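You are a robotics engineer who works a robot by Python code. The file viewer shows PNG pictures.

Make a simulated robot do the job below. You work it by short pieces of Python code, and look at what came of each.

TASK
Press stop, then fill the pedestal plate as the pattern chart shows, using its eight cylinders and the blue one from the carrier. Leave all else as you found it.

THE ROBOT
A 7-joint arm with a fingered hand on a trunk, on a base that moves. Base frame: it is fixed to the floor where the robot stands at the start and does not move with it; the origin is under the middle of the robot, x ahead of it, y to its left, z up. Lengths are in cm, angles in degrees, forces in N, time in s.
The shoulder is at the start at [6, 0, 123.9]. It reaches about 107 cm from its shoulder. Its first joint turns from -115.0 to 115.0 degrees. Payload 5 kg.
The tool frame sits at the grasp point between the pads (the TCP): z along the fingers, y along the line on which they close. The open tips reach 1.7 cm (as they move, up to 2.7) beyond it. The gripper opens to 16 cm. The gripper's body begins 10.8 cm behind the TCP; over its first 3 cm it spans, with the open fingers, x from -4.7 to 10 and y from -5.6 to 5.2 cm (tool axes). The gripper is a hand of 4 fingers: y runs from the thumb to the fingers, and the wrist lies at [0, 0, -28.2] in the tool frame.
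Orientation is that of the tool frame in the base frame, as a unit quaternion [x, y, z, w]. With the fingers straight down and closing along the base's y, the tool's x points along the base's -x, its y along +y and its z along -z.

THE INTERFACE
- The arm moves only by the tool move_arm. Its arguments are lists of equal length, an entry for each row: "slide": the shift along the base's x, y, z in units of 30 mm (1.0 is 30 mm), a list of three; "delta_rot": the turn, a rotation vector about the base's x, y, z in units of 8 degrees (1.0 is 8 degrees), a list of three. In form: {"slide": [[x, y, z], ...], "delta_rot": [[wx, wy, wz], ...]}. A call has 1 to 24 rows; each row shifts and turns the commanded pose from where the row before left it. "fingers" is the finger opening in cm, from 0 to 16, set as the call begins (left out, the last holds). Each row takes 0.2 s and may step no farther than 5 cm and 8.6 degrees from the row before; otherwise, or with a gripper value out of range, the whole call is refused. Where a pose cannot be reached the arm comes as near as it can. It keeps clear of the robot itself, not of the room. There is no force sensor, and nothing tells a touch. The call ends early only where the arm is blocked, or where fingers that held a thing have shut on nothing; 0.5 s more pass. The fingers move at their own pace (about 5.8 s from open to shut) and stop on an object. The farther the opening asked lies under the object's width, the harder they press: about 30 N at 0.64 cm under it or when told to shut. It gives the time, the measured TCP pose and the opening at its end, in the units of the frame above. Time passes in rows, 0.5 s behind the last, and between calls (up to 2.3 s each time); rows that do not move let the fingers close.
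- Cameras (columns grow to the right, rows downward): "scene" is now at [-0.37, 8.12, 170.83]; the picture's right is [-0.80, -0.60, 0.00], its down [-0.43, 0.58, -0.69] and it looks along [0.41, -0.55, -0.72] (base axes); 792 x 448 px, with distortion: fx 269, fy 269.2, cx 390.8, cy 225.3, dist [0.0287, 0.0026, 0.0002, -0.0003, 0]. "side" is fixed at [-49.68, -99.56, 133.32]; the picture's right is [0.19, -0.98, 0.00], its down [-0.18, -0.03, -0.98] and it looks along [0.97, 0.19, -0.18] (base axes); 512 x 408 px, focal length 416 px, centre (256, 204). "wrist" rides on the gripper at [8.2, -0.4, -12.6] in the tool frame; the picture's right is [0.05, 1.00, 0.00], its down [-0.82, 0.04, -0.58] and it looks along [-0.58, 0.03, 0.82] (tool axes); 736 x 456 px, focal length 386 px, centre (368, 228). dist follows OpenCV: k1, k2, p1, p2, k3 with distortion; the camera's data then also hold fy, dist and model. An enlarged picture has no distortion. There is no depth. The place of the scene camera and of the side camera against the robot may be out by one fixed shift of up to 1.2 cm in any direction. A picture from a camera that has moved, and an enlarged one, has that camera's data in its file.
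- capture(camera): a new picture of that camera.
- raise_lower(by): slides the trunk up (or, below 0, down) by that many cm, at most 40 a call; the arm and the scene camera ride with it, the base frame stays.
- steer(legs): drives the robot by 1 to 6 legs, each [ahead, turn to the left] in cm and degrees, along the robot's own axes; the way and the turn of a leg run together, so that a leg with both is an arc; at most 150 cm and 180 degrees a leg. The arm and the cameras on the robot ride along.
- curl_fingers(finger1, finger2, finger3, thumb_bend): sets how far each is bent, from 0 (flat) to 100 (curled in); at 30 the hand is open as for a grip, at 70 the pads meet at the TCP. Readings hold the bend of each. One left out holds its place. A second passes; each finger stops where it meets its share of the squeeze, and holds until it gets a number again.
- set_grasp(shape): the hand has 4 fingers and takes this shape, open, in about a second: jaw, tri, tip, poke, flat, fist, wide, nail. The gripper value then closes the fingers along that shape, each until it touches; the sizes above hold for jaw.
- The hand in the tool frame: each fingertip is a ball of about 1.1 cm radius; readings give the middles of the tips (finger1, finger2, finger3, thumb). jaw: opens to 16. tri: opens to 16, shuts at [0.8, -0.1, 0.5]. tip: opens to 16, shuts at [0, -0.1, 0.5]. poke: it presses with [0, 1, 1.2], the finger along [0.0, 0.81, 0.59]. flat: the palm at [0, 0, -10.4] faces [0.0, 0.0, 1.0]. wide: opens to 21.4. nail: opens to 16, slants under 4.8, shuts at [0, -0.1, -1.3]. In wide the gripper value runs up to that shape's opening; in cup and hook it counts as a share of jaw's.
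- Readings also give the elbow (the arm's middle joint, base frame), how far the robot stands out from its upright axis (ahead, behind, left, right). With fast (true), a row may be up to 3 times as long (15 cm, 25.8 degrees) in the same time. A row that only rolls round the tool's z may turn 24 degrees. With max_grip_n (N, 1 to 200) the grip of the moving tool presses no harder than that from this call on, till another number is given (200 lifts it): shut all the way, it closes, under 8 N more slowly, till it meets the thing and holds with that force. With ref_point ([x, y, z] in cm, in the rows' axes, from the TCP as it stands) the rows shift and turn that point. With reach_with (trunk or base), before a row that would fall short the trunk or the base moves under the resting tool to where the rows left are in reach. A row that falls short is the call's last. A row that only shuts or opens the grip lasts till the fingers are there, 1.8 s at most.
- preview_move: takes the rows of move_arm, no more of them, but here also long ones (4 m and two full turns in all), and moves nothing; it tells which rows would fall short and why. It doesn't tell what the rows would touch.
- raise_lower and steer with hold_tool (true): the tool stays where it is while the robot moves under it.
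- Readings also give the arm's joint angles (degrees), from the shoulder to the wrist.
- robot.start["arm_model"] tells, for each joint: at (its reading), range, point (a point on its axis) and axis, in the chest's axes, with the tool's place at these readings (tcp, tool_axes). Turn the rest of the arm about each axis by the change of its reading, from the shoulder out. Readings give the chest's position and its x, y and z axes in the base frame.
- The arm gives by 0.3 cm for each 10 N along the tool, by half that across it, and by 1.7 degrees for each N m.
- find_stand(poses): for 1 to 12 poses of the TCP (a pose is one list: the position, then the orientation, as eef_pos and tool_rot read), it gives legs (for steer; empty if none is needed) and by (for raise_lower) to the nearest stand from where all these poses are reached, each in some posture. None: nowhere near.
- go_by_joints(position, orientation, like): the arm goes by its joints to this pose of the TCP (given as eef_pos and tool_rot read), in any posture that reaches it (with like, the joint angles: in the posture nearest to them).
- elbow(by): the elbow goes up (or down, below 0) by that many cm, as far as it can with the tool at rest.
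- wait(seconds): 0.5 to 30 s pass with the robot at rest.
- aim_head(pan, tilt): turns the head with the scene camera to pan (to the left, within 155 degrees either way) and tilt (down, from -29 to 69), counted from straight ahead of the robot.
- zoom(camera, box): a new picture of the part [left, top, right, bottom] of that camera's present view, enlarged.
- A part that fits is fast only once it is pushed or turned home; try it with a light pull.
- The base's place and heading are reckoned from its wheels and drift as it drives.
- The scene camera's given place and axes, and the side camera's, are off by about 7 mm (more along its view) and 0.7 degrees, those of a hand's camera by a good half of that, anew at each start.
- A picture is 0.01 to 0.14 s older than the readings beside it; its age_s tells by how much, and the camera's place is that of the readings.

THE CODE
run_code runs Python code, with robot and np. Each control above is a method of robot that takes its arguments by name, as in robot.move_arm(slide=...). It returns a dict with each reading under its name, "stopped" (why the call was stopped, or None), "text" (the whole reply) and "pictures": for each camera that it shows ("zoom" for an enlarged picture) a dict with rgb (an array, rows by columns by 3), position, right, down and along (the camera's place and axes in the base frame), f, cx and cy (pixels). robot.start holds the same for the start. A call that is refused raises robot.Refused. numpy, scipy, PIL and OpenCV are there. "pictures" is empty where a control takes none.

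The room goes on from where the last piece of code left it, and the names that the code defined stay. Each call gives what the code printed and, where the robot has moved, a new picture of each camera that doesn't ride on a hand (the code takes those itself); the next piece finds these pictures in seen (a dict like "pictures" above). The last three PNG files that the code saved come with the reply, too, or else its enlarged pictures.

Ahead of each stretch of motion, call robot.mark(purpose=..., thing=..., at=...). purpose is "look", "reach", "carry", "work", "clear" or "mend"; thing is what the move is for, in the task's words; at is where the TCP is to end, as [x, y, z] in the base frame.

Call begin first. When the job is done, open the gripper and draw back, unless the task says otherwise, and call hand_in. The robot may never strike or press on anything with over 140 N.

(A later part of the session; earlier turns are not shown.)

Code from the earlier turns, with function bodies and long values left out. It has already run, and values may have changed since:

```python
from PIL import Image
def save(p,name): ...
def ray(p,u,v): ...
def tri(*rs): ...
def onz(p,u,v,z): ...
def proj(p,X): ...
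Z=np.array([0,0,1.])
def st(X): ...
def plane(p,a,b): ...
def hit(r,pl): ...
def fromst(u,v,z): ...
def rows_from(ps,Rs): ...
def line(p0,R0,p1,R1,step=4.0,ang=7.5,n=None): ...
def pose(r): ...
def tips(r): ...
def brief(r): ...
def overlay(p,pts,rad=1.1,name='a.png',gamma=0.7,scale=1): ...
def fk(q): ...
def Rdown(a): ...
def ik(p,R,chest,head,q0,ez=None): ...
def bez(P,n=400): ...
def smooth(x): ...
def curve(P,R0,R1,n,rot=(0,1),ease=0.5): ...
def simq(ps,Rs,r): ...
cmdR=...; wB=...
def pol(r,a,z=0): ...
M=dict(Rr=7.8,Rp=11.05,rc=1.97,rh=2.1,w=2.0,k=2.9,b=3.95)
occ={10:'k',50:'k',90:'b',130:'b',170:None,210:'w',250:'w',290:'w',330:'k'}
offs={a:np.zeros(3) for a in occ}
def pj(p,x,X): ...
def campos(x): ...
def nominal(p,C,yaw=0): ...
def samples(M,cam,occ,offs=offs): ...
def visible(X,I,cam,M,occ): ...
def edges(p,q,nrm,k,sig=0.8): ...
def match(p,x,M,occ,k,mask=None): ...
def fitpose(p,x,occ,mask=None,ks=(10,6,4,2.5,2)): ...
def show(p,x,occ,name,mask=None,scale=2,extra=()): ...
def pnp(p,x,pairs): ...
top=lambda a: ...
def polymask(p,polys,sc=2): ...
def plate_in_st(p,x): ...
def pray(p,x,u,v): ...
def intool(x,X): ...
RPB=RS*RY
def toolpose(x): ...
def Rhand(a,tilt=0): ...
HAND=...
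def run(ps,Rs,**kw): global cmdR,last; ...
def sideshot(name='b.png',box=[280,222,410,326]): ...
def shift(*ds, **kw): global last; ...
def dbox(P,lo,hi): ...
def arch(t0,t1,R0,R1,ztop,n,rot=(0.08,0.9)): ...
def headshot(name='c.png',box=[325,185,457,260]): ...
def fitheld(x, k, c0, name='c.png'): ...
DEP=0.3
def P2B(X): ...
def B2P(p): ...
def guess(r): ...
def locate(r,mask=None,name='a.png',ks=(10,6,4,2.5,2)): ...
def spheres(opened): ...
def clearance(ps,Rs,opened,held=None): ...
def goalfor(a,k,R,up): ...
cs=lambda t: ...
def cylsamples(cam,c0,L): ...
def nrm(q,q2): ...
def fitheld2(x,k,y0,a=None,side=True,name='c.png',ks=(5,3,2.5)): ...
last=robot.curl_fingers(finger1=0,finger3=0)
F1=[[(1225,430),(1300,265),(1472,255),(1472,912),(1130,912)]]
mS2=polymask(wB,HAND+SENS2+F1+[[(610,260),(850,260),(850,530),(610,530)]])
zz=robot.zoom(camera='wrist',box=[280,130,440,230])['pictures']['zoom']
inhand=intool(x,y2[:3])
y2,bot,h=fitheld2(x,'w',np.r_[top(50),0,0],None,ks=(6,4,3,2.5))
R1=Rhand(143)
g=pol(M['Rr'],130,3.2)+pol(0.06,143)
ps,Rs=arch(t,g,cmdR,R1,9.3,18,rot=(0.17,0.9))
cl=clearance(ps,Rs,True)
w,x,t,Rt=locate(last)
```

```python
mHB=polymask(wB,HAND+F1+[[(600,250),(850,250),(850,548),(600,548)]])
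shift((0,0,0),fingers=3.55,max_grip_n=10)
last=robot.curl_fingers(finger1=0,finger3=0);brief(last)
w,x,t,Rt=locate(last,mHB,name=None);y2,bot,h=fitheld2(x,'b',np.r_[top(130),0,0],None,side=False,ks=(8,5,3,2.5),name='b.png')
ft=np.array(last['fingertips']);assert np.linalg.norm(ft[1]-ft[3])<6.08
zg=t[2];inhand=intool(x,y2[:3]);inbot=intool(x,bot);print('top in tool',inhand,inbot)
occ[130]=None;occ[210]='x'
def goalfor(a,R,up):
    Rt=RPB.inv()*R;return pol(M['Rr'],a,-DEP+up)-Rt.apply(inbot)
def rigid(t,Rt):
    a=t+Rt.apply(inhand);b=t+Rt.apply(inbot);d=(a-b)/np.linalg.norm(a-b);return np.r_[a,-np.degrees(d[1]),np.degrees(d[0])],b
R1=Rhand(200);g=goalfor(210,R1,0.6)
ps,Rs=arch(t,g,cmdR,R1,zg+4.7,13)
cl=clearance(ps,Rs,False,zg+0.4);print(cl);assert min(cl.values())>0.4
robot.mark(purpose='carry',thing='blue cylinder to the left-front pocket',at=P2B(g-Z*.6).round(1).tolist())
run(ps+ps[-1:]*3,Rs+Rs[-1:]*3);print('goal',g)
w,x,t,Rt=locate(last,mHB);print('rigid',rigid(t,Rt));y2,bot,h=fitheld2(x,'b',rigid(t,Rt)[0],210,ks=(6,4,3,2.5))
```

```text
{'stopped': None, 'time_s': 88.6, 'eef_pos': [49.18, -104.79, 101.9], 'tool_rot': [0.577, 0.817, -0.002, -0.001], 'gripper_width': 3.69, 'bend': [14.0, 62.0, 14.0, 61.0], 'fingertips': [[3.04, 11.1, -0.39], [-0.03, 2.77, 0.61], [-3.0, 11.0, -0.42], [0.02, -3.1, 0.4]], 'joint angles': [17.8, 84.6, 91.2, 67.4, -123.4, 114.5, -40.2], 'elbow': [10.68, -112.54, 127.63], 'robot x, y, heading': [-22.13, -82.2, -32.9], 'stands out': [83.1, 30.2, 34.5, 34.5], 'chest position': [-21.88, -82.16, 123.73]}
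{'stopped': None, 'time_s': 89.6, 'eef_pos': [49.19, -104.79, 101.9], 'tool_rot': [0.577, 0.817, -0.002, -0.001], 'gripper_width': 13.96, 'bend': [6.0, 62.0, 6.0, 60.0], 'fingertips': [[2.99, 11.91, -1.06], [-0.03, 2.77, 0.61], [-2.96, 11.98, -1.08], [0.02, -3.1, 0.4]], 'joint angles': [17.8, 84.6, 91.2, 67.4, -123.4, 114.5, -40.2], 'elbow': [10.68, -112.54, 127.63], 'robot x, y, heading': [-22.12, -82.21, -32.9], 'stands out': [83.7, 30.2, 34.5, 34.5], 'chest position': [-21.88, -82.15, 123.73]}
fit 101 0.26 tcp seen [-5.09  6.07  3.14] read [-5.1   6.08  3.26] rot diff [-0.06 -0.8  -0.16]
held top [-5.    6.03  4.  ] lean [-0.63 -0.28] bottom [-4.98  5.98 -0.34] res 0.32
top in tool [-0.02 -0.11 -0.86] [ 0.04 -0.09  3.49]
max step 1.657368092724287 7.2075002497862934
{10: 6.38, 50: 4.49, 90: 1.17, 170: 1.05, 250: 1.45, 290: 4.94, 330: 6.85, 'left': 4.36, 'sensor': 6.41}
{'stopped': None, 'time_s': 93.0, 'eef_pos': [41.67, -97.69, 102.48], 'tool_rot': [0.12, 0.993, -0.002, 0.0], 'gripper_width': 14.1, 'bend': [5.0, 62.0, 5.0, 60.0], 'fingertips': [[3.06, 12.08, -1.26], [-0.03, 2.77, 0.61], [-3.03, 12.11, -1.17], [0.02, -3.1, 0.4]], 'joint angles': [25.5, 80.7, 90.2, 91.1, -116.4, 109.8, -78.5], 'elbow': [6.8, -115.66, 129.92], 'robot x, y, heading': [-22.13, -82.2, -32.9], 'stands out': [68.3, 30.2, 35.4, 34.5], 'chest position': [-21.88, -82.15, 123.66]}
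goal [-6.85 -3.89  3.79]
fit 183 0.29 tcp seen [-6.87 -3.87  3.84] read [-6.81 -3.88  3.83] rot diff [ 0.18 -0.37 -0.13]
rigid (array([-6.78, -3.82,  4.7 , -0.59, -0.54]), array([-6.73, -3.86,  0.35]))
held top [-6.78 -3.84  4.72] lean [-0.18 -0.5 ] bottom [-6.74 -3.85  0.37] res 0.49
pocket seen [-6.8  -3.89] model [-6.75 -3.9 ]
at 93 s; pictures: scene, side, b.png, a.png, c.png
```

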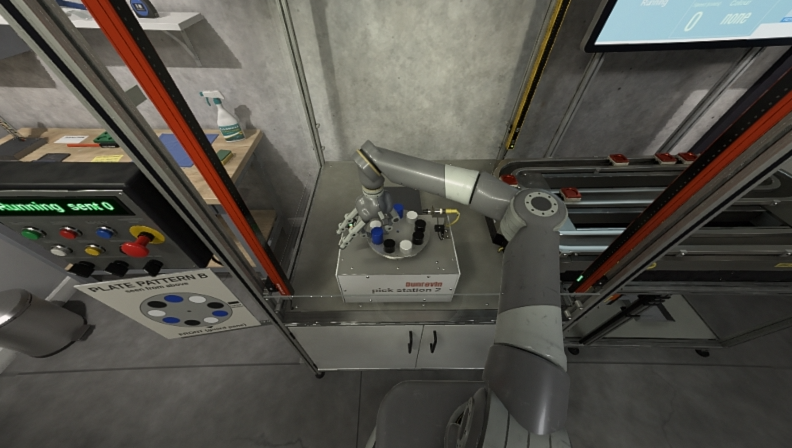

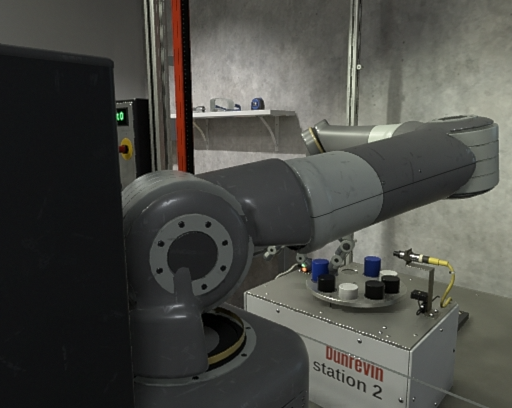

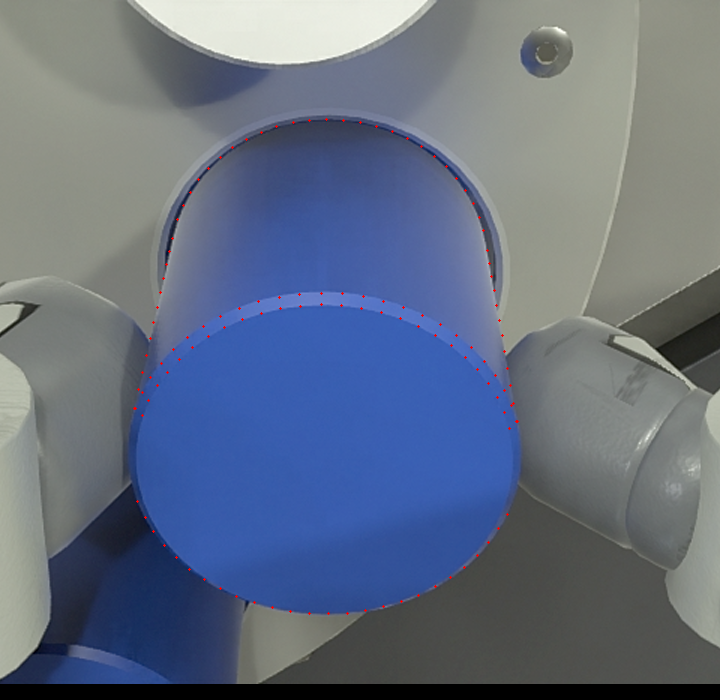

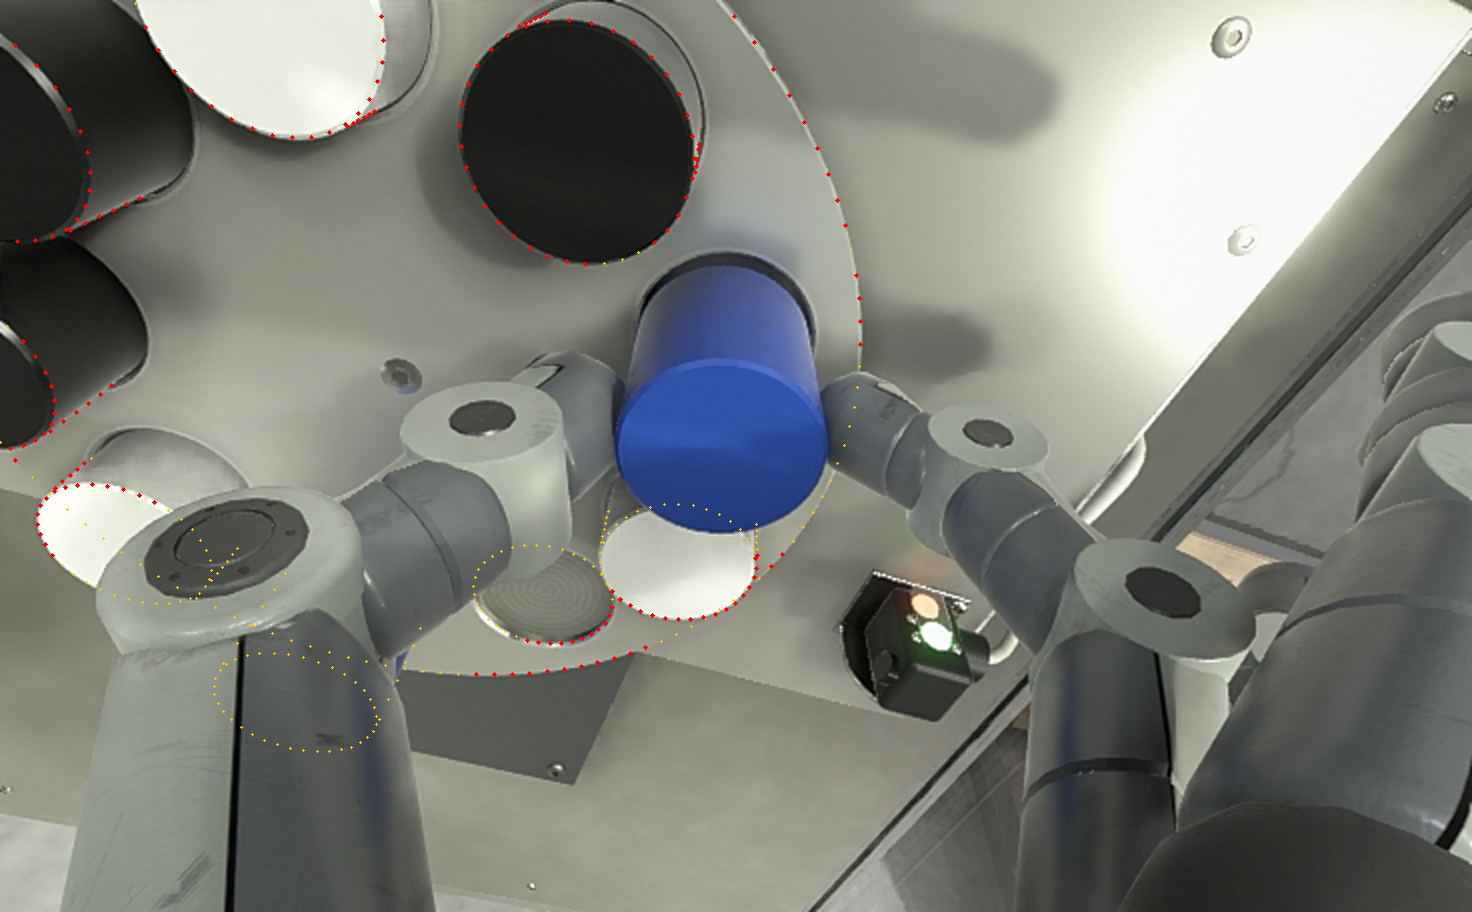

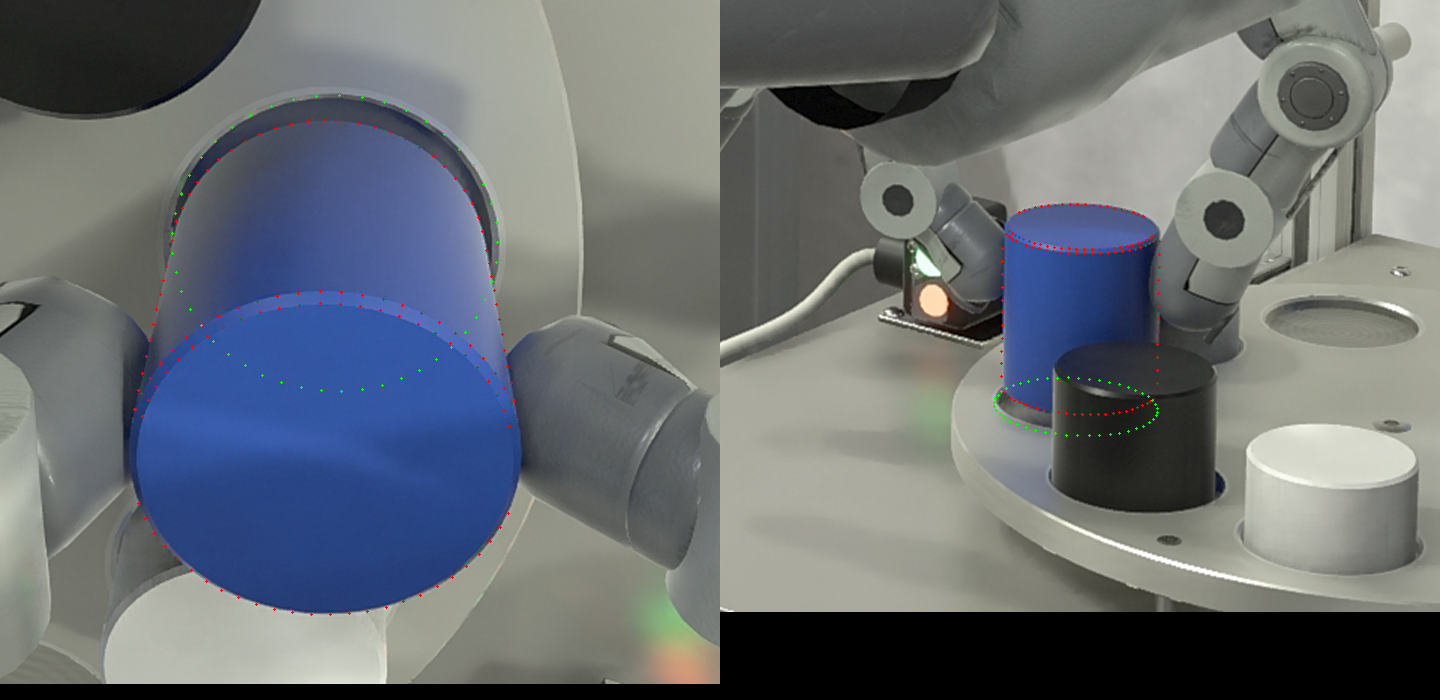

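```python
shift((-0.06,-0.01,-0.08),(0,0,-0.12),(0,0,-0.13),(0,0,-0.13),(0,0,-0.13),(0,0,-0.11))
w,x,t,Rt=locate(last,mHB,name=None);print('rigid',rigid(t,Rt));y2,bot,h=fitheld2(x,'b',rigid(t,Rt)[0],210,ks=(6,4,3,2.5))
```

```text
{'stopped': None, 'time_s': 94.6, 'eef_pos': [41.75, -97.66, 101.87], 'tool_rot': [0.12, 0.993, -0.002, 0.0], 'gripper_width': 14.1, 'bend': [5.0, 62.0, 5.0, 60.0], 'fingertips': [[3.06, 12.08, -1.26], [-0.03, 2.77, 0.61], [-3.03, 12.11, -1.17], [0.02, -3.1, 0.4]], 'joint angles': [25.4, 81.1, 89.8, 91.1, -116.5, 109.3, -78.1], 'elbow': [6.65, -115.75, 129.61], 'robot x, y, heading': [-22.12, -82.21, -32.9], 'stands out': [68.3, 30.2, 35.5, 34.5], 'chest position': [-21.88, -82.15, 123.66]}
fit 182 0.28 tcp seen [-6.94 -3.86  3.24] read [-6.87 -3.83  3.23] rot diff [ 0.13 -0.41 -0.11]
rigid (array([-6.85, -3.81,  4.11, -0.64, -0.58]), array([-6.8 , -3.86, -0.24]))
held top [-6.85 -3.83  4.14] lean [-0.22 -0.5 ] bottom [-6.81 -3.84 -0.21] res 0.46
pocket seen [-6.8  -3.89] model [-6.75 -3.9 ]
at 95 s; pictures: scene, side, c.png
```

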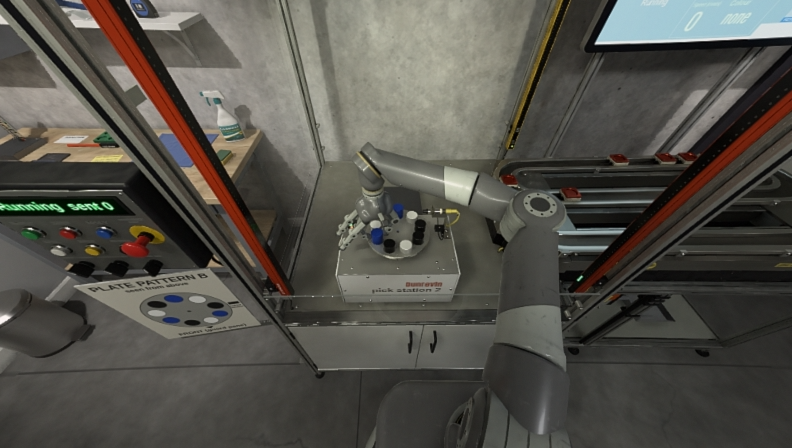

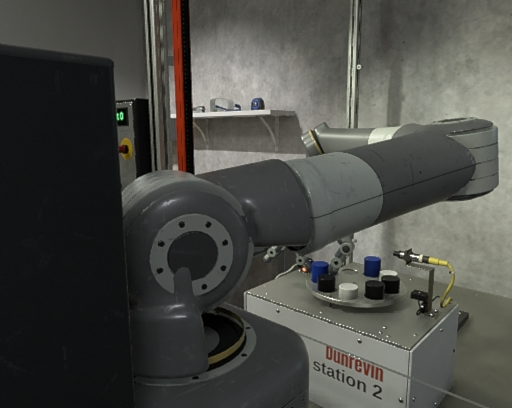

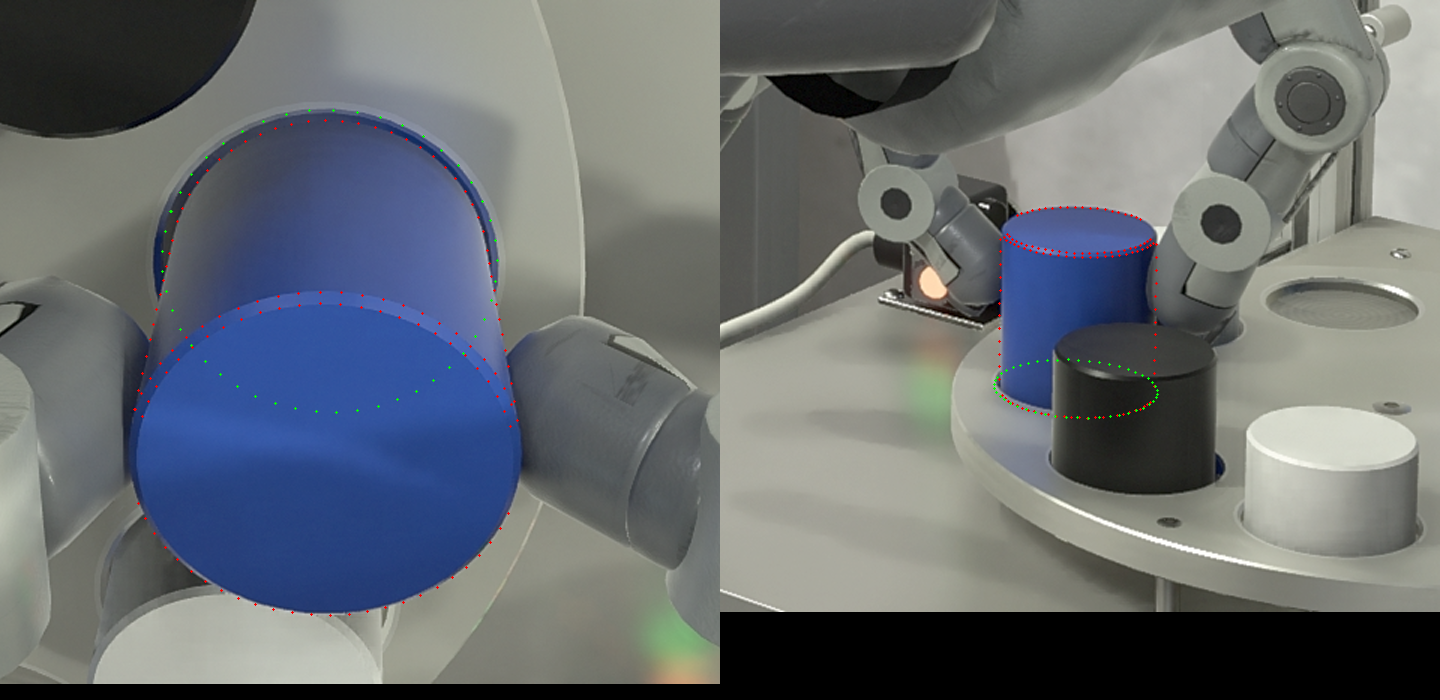

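```python
robot.mark(purpose='clear',thing='blue cylinder in the left-front pocket',at=last['eef_pos'])
shift((0,0,0),fingers=5.6)
occ[210]='b'
w,x,t,Rt=locate(last,mHB,name=None);y2,bot,h=fitheld2(x,'b',np.r_[top(210),0,0],None,ks=(6,4,3,2.5))
assert y2[2]<4.15 and np.abs(y2[3:]).max()<2
offs[210]=np.r_[y2[:2]-top(210)[:2],0]*0.7
R1=Rhand(150,3);g=pol(M['Rr'],330,2.45)+pol(0.06,150)
ps,Rs=arch(t,g,cmdR,R1,9.0,15,rot=(0.17,0.75))
cl=clearance(ps,Rs,True);print(cl);assert min(cl.values())>0.45
robot.mark(purpose='reach',thing='black cylinder at the right front of the plate',at=P2B(g).round(1).tolist())
run(ps,Rs);print('goal',g)
w,x,t,Rt=locate(last);print('top in tool',intool(x,top(330)));sC=sideshot()
```

```text
{'stopped': None, 'time_s': 95.9, 'eef_pos': [41.75, -97.67, 101.87], 'tool_rot': [0.12, 0.993, -0.002, 0.0], 'gripper_width': 5.49, 'bend': [1.0, 56.0, 5.0, 56.0], 'fingertips': [[3.02, 12.52, -1.55], [-0.03, 3.73, 0.61], [-3.05, 11.93, -0.97], [0.03, -3.96, 0.36]], 'joint angles': [25.4, 81.1, 89.8, 91.1, -116.5, 109.3, -78.1], 'elbow': [6.65, -115.75, 129.61], 'robot x, y, heading': [-22.13, -82.2, -32.9], 'stands out': [68.3, 30.2, 35.3, 34.5], 'chest position': [-21.88, -82.15, 123.66]}
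fit 182 0.28 tcp seen [-6.94 -3.86  3.24] read [-6.86 -3.82  3.23] rot diff [ 0.13 -0.37 -0.11]
held top [-6.75 -3.94  4.14] lean [ 0.37 -0.41] bottom [-6.72 -3.91 -0.21] res 0.55
max step 1.9726009376628602 7.762722426188997
{10: 2.36, 50: 4.0, 90: 0.82, 170: 1.5, 210: 0.52, 250: 1.59, 290: 2.36, 330: 0.59, 'left': 7.11, 'sensor': 2.99}
{'stopped': None, 'time_s': 99.2, 'eef_pos': [34.06, -109.06, 100.97], 'tool_rot': [0.525, 0.851, 0.021, 0.012], 'gripper_width': 5.5, 'bend': [1.0, 56.0, 1.0, 56.0], 'fingertips': [[3.02, 12.52, -1.55], [-0.03, 3.73, 0.61], [-2.98, 12.33, -1.34], [0.03, -3.96, 0.36]], 'joint angles': [44.8, 88.0, 95.3, 101.3, -123.5, 112.3, -39.0], 'elbow': [-4.85, -122.16, 125.58], 'robot x, y, heading': [-22.13, -82.2, -32.9], 'stands out': [72.3, 30.2, 34.5, 34.5], 'chest position': [-22.02, -82.09, 123.83]}
goal [ 6.7  -3.87  2.45]
fit 217 0.25 tcp seen [ 6.6  -4.01  2.42] read [ 6.56 -3.92  2.35] rot diff [ 0.03 -0.25 -0.14]
top in tool [-0.17 -0.06 -0.45]
at 99 s; pictures: scene, side, c.png, a.png, b.png
```

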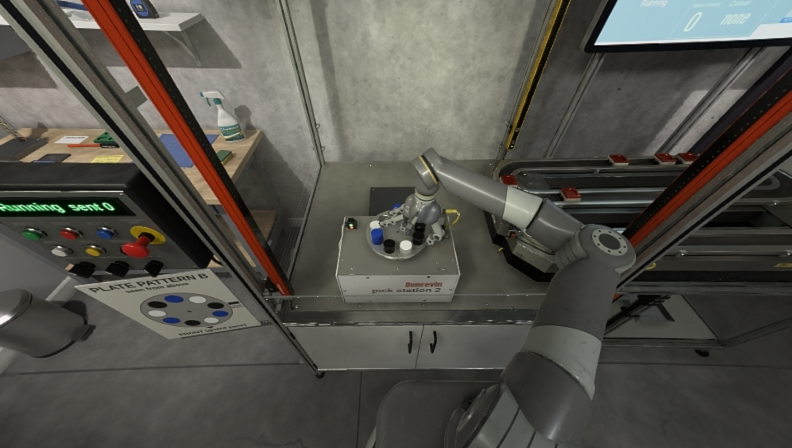

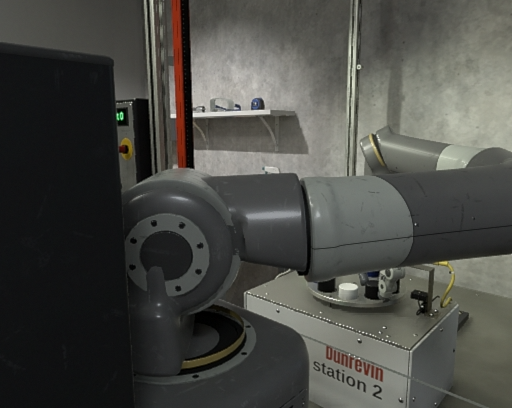

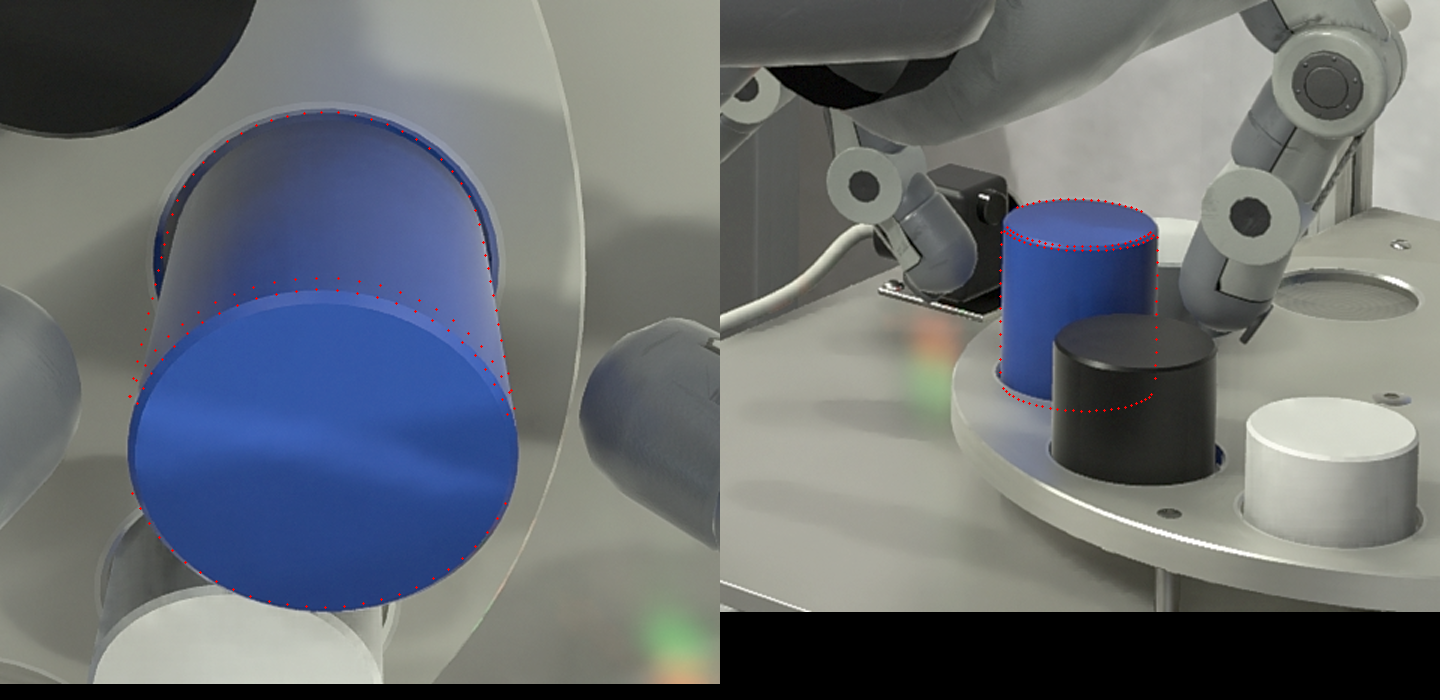

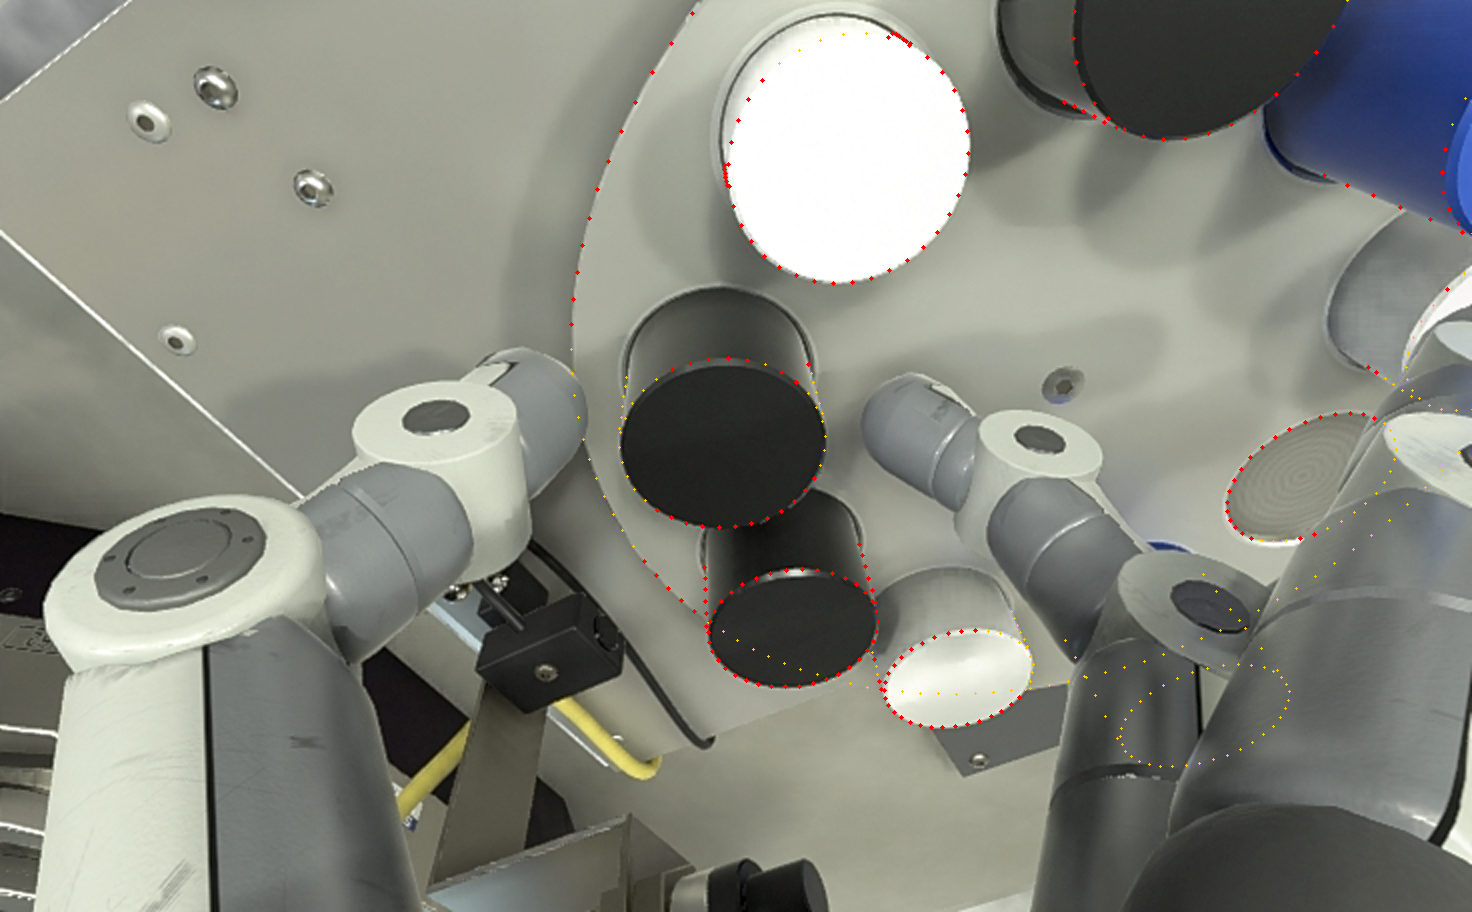

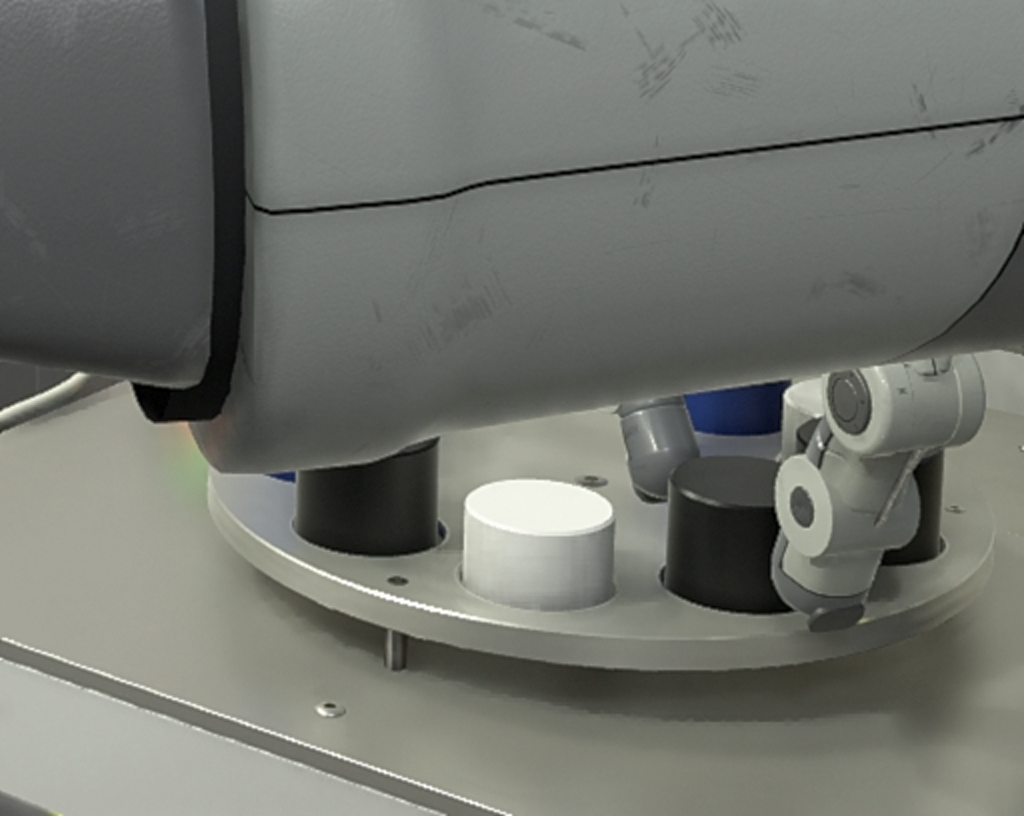

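```python
offs[210]=np.array([-0.04,0.04,0])
shift((0.06,0.1,0),(0,0,0),(0,0,0),(0,0,0),(0,0,0),fingers=3.55,max_grip_n=10)
assert last['gripper_width']<3.85
last=robot.curl_fingers(finger1=0,finger3=0);brief(last)
w,x,t,Rt=locate(last,mHB,name=None);y2,bot,h=fitheld2(x,'k',np.r_[top(330),0,0],None,side=False,ks=(6,4,3,2.5),name='b.png')
ft=np.array(last['fingertips']);assert np.linalg.norm(ft[1]-ft[3])<6.08
zg=t[2];inhand=intool(x,y2[:3]);inbot=intool(x,bot);print('top in tool',inhand,inbot)
occ[330]=None;occ[130]='x'
R1=Rhand(143,3);g=goalfor(130,R1,0.6)
ps,Rs=arch(t,g,cmdR,R1,zg+4.5,14)
cl=clearance(ps,Rs,False,zg+0.4);print(cl);assert min(cl.values())>0.4
robot.mark(purpose='carry',thing='black cylinder to the back-left pocket',at=P2B(g-Z*.6).round(1).tolist())
run(ps+ps[-1:]*3,Rs+Rs[-1:]*3);print('goal',g)
w,x,t,Rt=locate(last,mHB);print('rigid',rigid(t,Rt));y2,bot,h=fitheld2(x,'k',rigid(t,Rt)[0],130,side=False,ks=(6,4,3,2.5))
```

```text
{'stopped': None, 'time_s': 100.7, 'eef_pos': [33.92, -109.35, 101.01], 'tool_rot': [0.525, 0.851, 0.021, 0.012], 'gripper_width': 3.7, 'bend': [12.0, 62.0, 13.0, 61.0], 'fingertips': [[3.03, 11.15, -0.47], [-0.01, 2.71, 0.6], [-3.0, 11.24, -0.52], [0.0, -3.08, 0.4]], 'joint angles': [44.8, 87.9, 95.3, 101.2, -123.4, 112.2, -39.2], 'elbow': [-4.86, -122.46, 125.76], 'robot x, y, heading': [-22.12, -82.21, -32.9], 'stands out': [71.8, 30.2, 34.5, 34.5], 'chest position': [-22.01, -82.08, 123.83]}
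{'stopped': None, 'time_s': 101.6, 'eef_pos': [33.92, -109.35, 101.02], 'tool_rot': [0.525, 0.851, 0.021, 0.012], 'gripper_width': 14.02, 'bend': [5.0, 62.0, 4.0, 61.0], 'fingertips': [[3.01, 12.15, -1.24], [-0.01, 2.71, 0.6], [-2.95, 12.29, -1.34], [0.0, -3.08, 0.4]], 'joint angles': [44.9, 87.9, 95.3, 101.2, -123.4, 112.2, -39.2], 'elbow': [-4.86, -122.46, 125.76], 'robot x, y, heading': [-22.12, -82.21, -32.9], 'stands out': [72.3, 30.2, 34.5, 34.5], 'chest position': [-22.01, -82.08, 123.83]}
fit 159 0.25 tcp seen [ 6.76 -3.9   2.36] read [ 6.87 -3.88  2.4 ] rot diff [ 0.15 -0.22 -0.18]
held top [ 6.82 -3.89  2.86] lean [-1.05  0.67] bottom [ 6.78 -3.95 -0.3 ] res 0.52
top in tool [-0.04 -0.03 -0.5 ] [ 0.04 -0.17  2.65]
max step 1.9791853324288335 0.8188153310104604
{10: 0.85, 50: 3.07, 90: 0.7, 170: 1.33, 210: 0.72, 250: 3.44, 290: 1.33, 'left': 4.74, 'sensor': 2.34}
{'stopped': None, 'time_s': 105.1, 'eef_pos': [49.1, -105.0, 101.62], 'tool_rot': [0.575, 0.818, 0.017, 0.015], 'gripper_width': 14.09, 'bend': [4.0, 62.0, 3.0, 61.0], 'fingertips': [[3.0, 12.15, -1.19], [-0.01, 2.71, 0.6], [-3.01, 12.28, -1.38], [0.0, -3.08, 0.4]], 'joint angles': [20.5, 86.1, 92.9, 71.2, -123.8, 111.5, -37.6], 'elbow': [9.65, -113.77, 126.95], 'robot x, y, heading': [-22.12, -82.21, -32.9], 'stands out': [83.9, 30.2, 34.5, 34.5], 'chest position': [-22.0, -82.08, 123.84]}
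goal [-5.02  6.03  2.96]
fit 97 0.23 tcp seen [-4.97  6.17  2.87] read [-4.88  6.12  2.99] rot diff [ 0.08 -0.84 -0.26]
rigid (array([-4.91,  6.16,  3.37, -0.82, -0.18]), array([-4.9 ,  6.12,  0.21]))
held top [-4.9   6.18  3.34] lean [-0.06 -0.31] bottom [-4.88  6.18  0.18] res 0.27
pocket seen [-5.05  6.  ] model [-5.01  5.98]
at 105 s; pictures: scene, side, b.png, a.png, c.png
```

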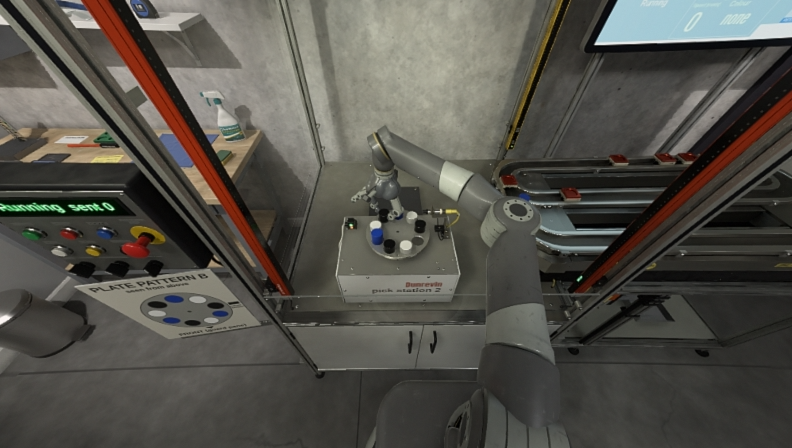

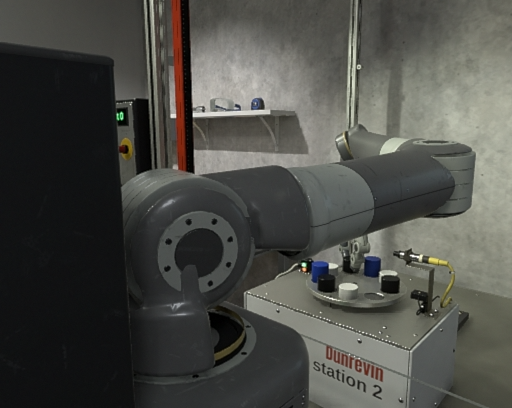

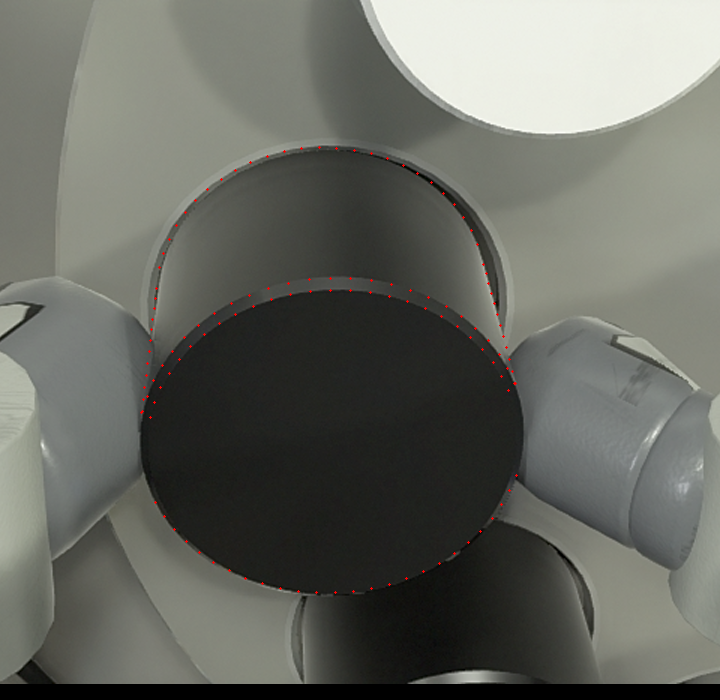

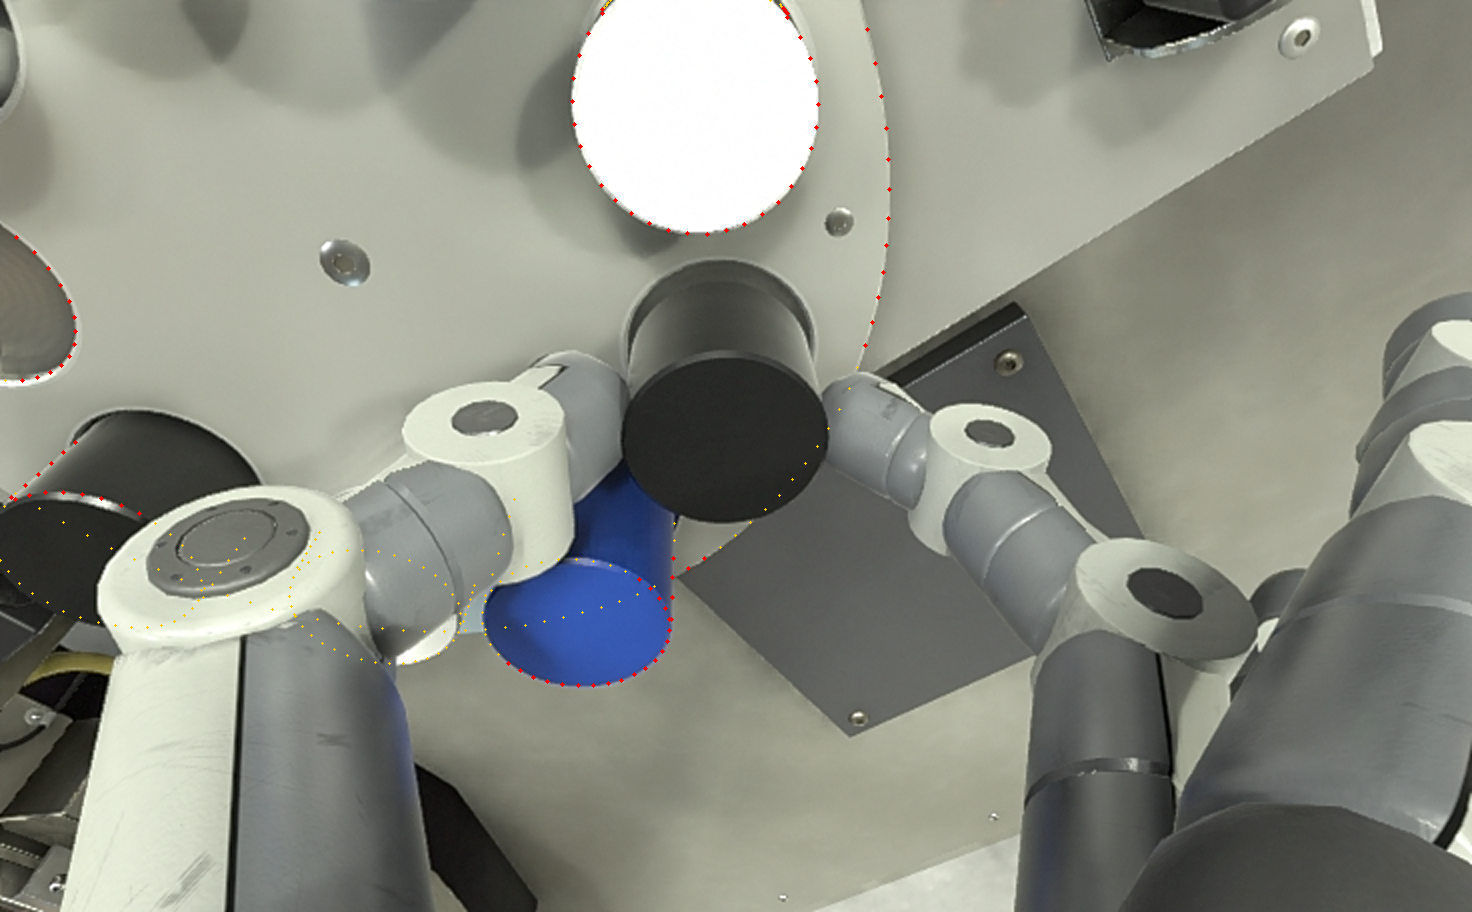

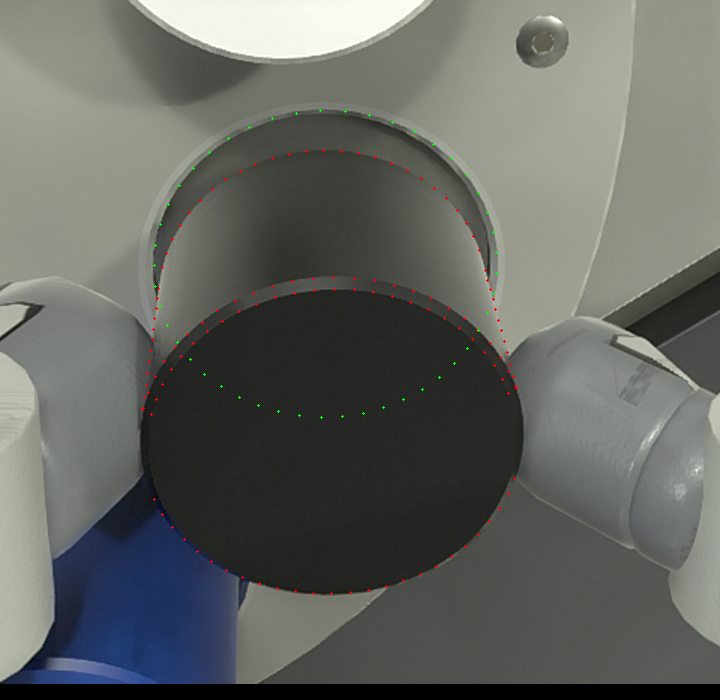

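```python
a=robot.zoom(camera='side',box=[270,235,355,303])['pictures']['zoom'];save(a,'a.png')
b=robot.zoom(camera='scene',box=[530,230,662,305])['pictures']['zoom'];save(b,'b.png')
c=robot.zoom(camera='scene',box=[0,170,200,290])['pictures']['zoom'];d_=robot.zoom(camera='scene',box=[490,0,792,170])['pictures']['zoom']
Image.fromarray(np.vstack([c['rgb'],d_['rgb']])).save('c.png')
```

```text
at 105 s; pictures: a.png, b.png, c.png
```

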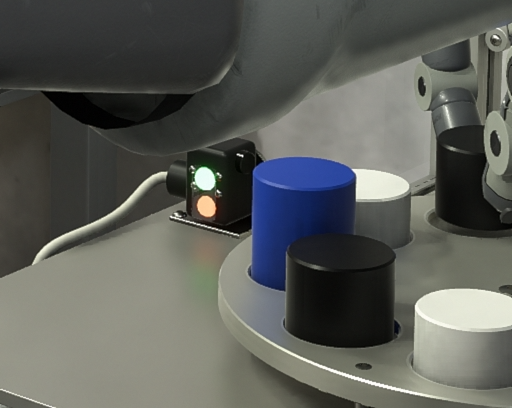

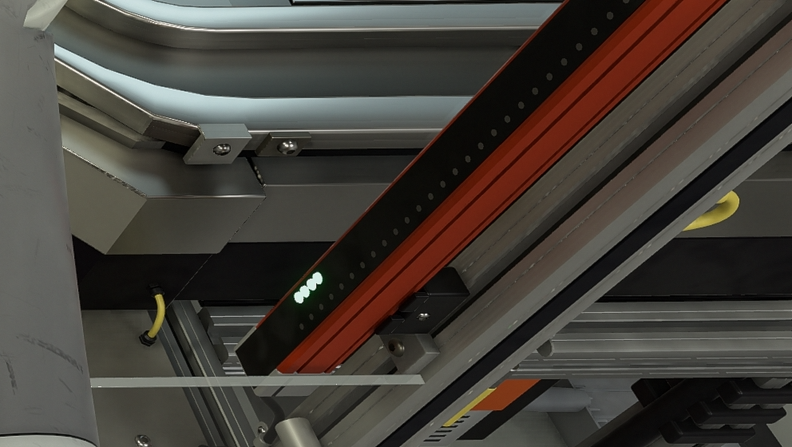

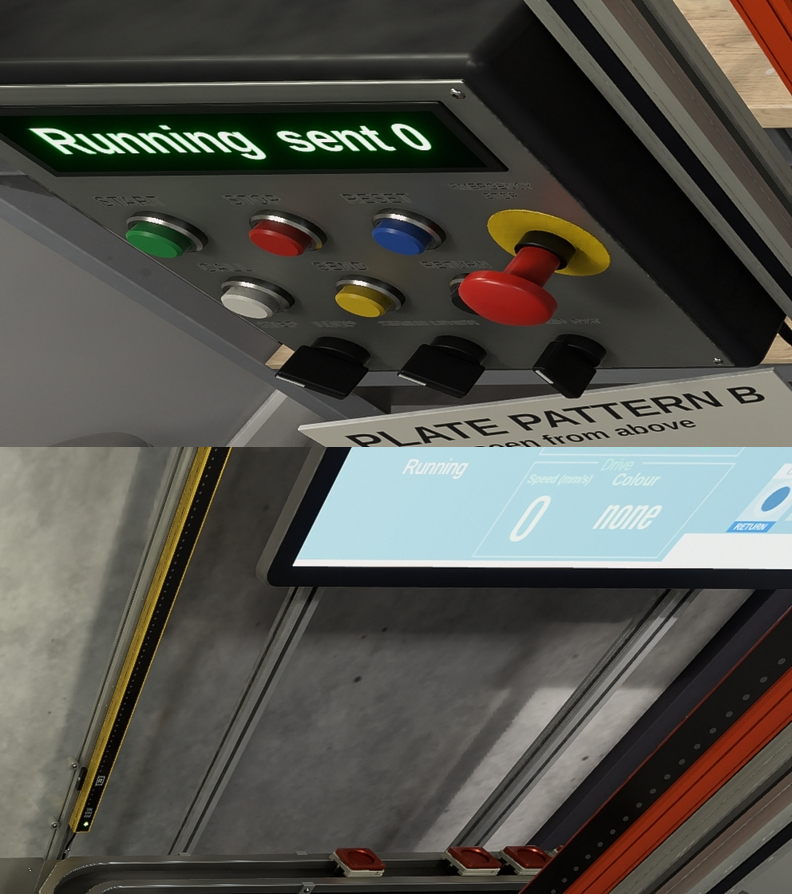

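```python
inhand=intool(x,y2[:3]);inbot=intool(x,bot)
shift((-0.14,-0.17,0),(0,0,0),(0,0,0))
w,x,t,Rt=locate(last,mHB,name=None);print('rigid',rigid(t,Rt));y2,bot,h=fitheld2(x,'k',rigid(t,Rt)[0],130,side=False,ks=(4,3,2.5))
e_=np.array([-5.03,5.99])-bot[:2];print(e_)
if np.linalg.norm(e_)<0.07:
    shift((e_[0]*.4,e_[1]*.4,-0.1),(0,0,-0.12),(0,0,-0.12),(0,0,-0.11),(0,0,-0.1))
    w,x,t,Rt=locate(last,mHB,name=None);print('rigid',rigid(t,Rt));y2,bot,h=fitheld2(x,'k',rigid(t,Rt)[0],130,side=False,ks=(5,3,2.5))
```

```text
{'stopped': None, 'time_s': 105.8, 'eef_pos': [49.24, -104.75, 101.72], 'tool_rot': [0.575, 0.818, 0.017, 0.015], 'gripper_width': 14.09, 'bend': [4.0, 62.0, 3.0, 61.0], 'fingertips': [[3.0, 12.15, -1.19], [-0.01, 2.71, 0.6], [-3.01, 12.28, -1.38], [0.0, -3.08, 0.4]], 'joint angles': [20.4, 86.0, 93.0, 71.5, -123.7, 111.5, -37.2], 'elbow': [9.65, -113.77, 126.95], 'robot x, y, heading': [-22.12, -82.21, -32.9], 'stands out': [83.7, 30.2, 34.5, 34.5], 'chest position': [-22.0, -82.08, 123.84]}
fit 117 0.25 tcp seen [-5.17  5.96  2.96] read [-5.15  6.09  3.08] rot diff [ 0.   -0.68 -0.23]
rigid (array([-5.11,  5.97,  3.44, -0.14, -0.16]), array([-5.1 ,  5.97,  0.28]))
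held top [-5.11  5.97  3.44] lean [-0.18 -0.18] bottom [-5.1   5.96  0.28] res 0.27
pocket seen [-5.05  6.01] model [-5.01  5.98]
[0.07 0.03]
at 106 s; pictures: scene, side, c.png
```

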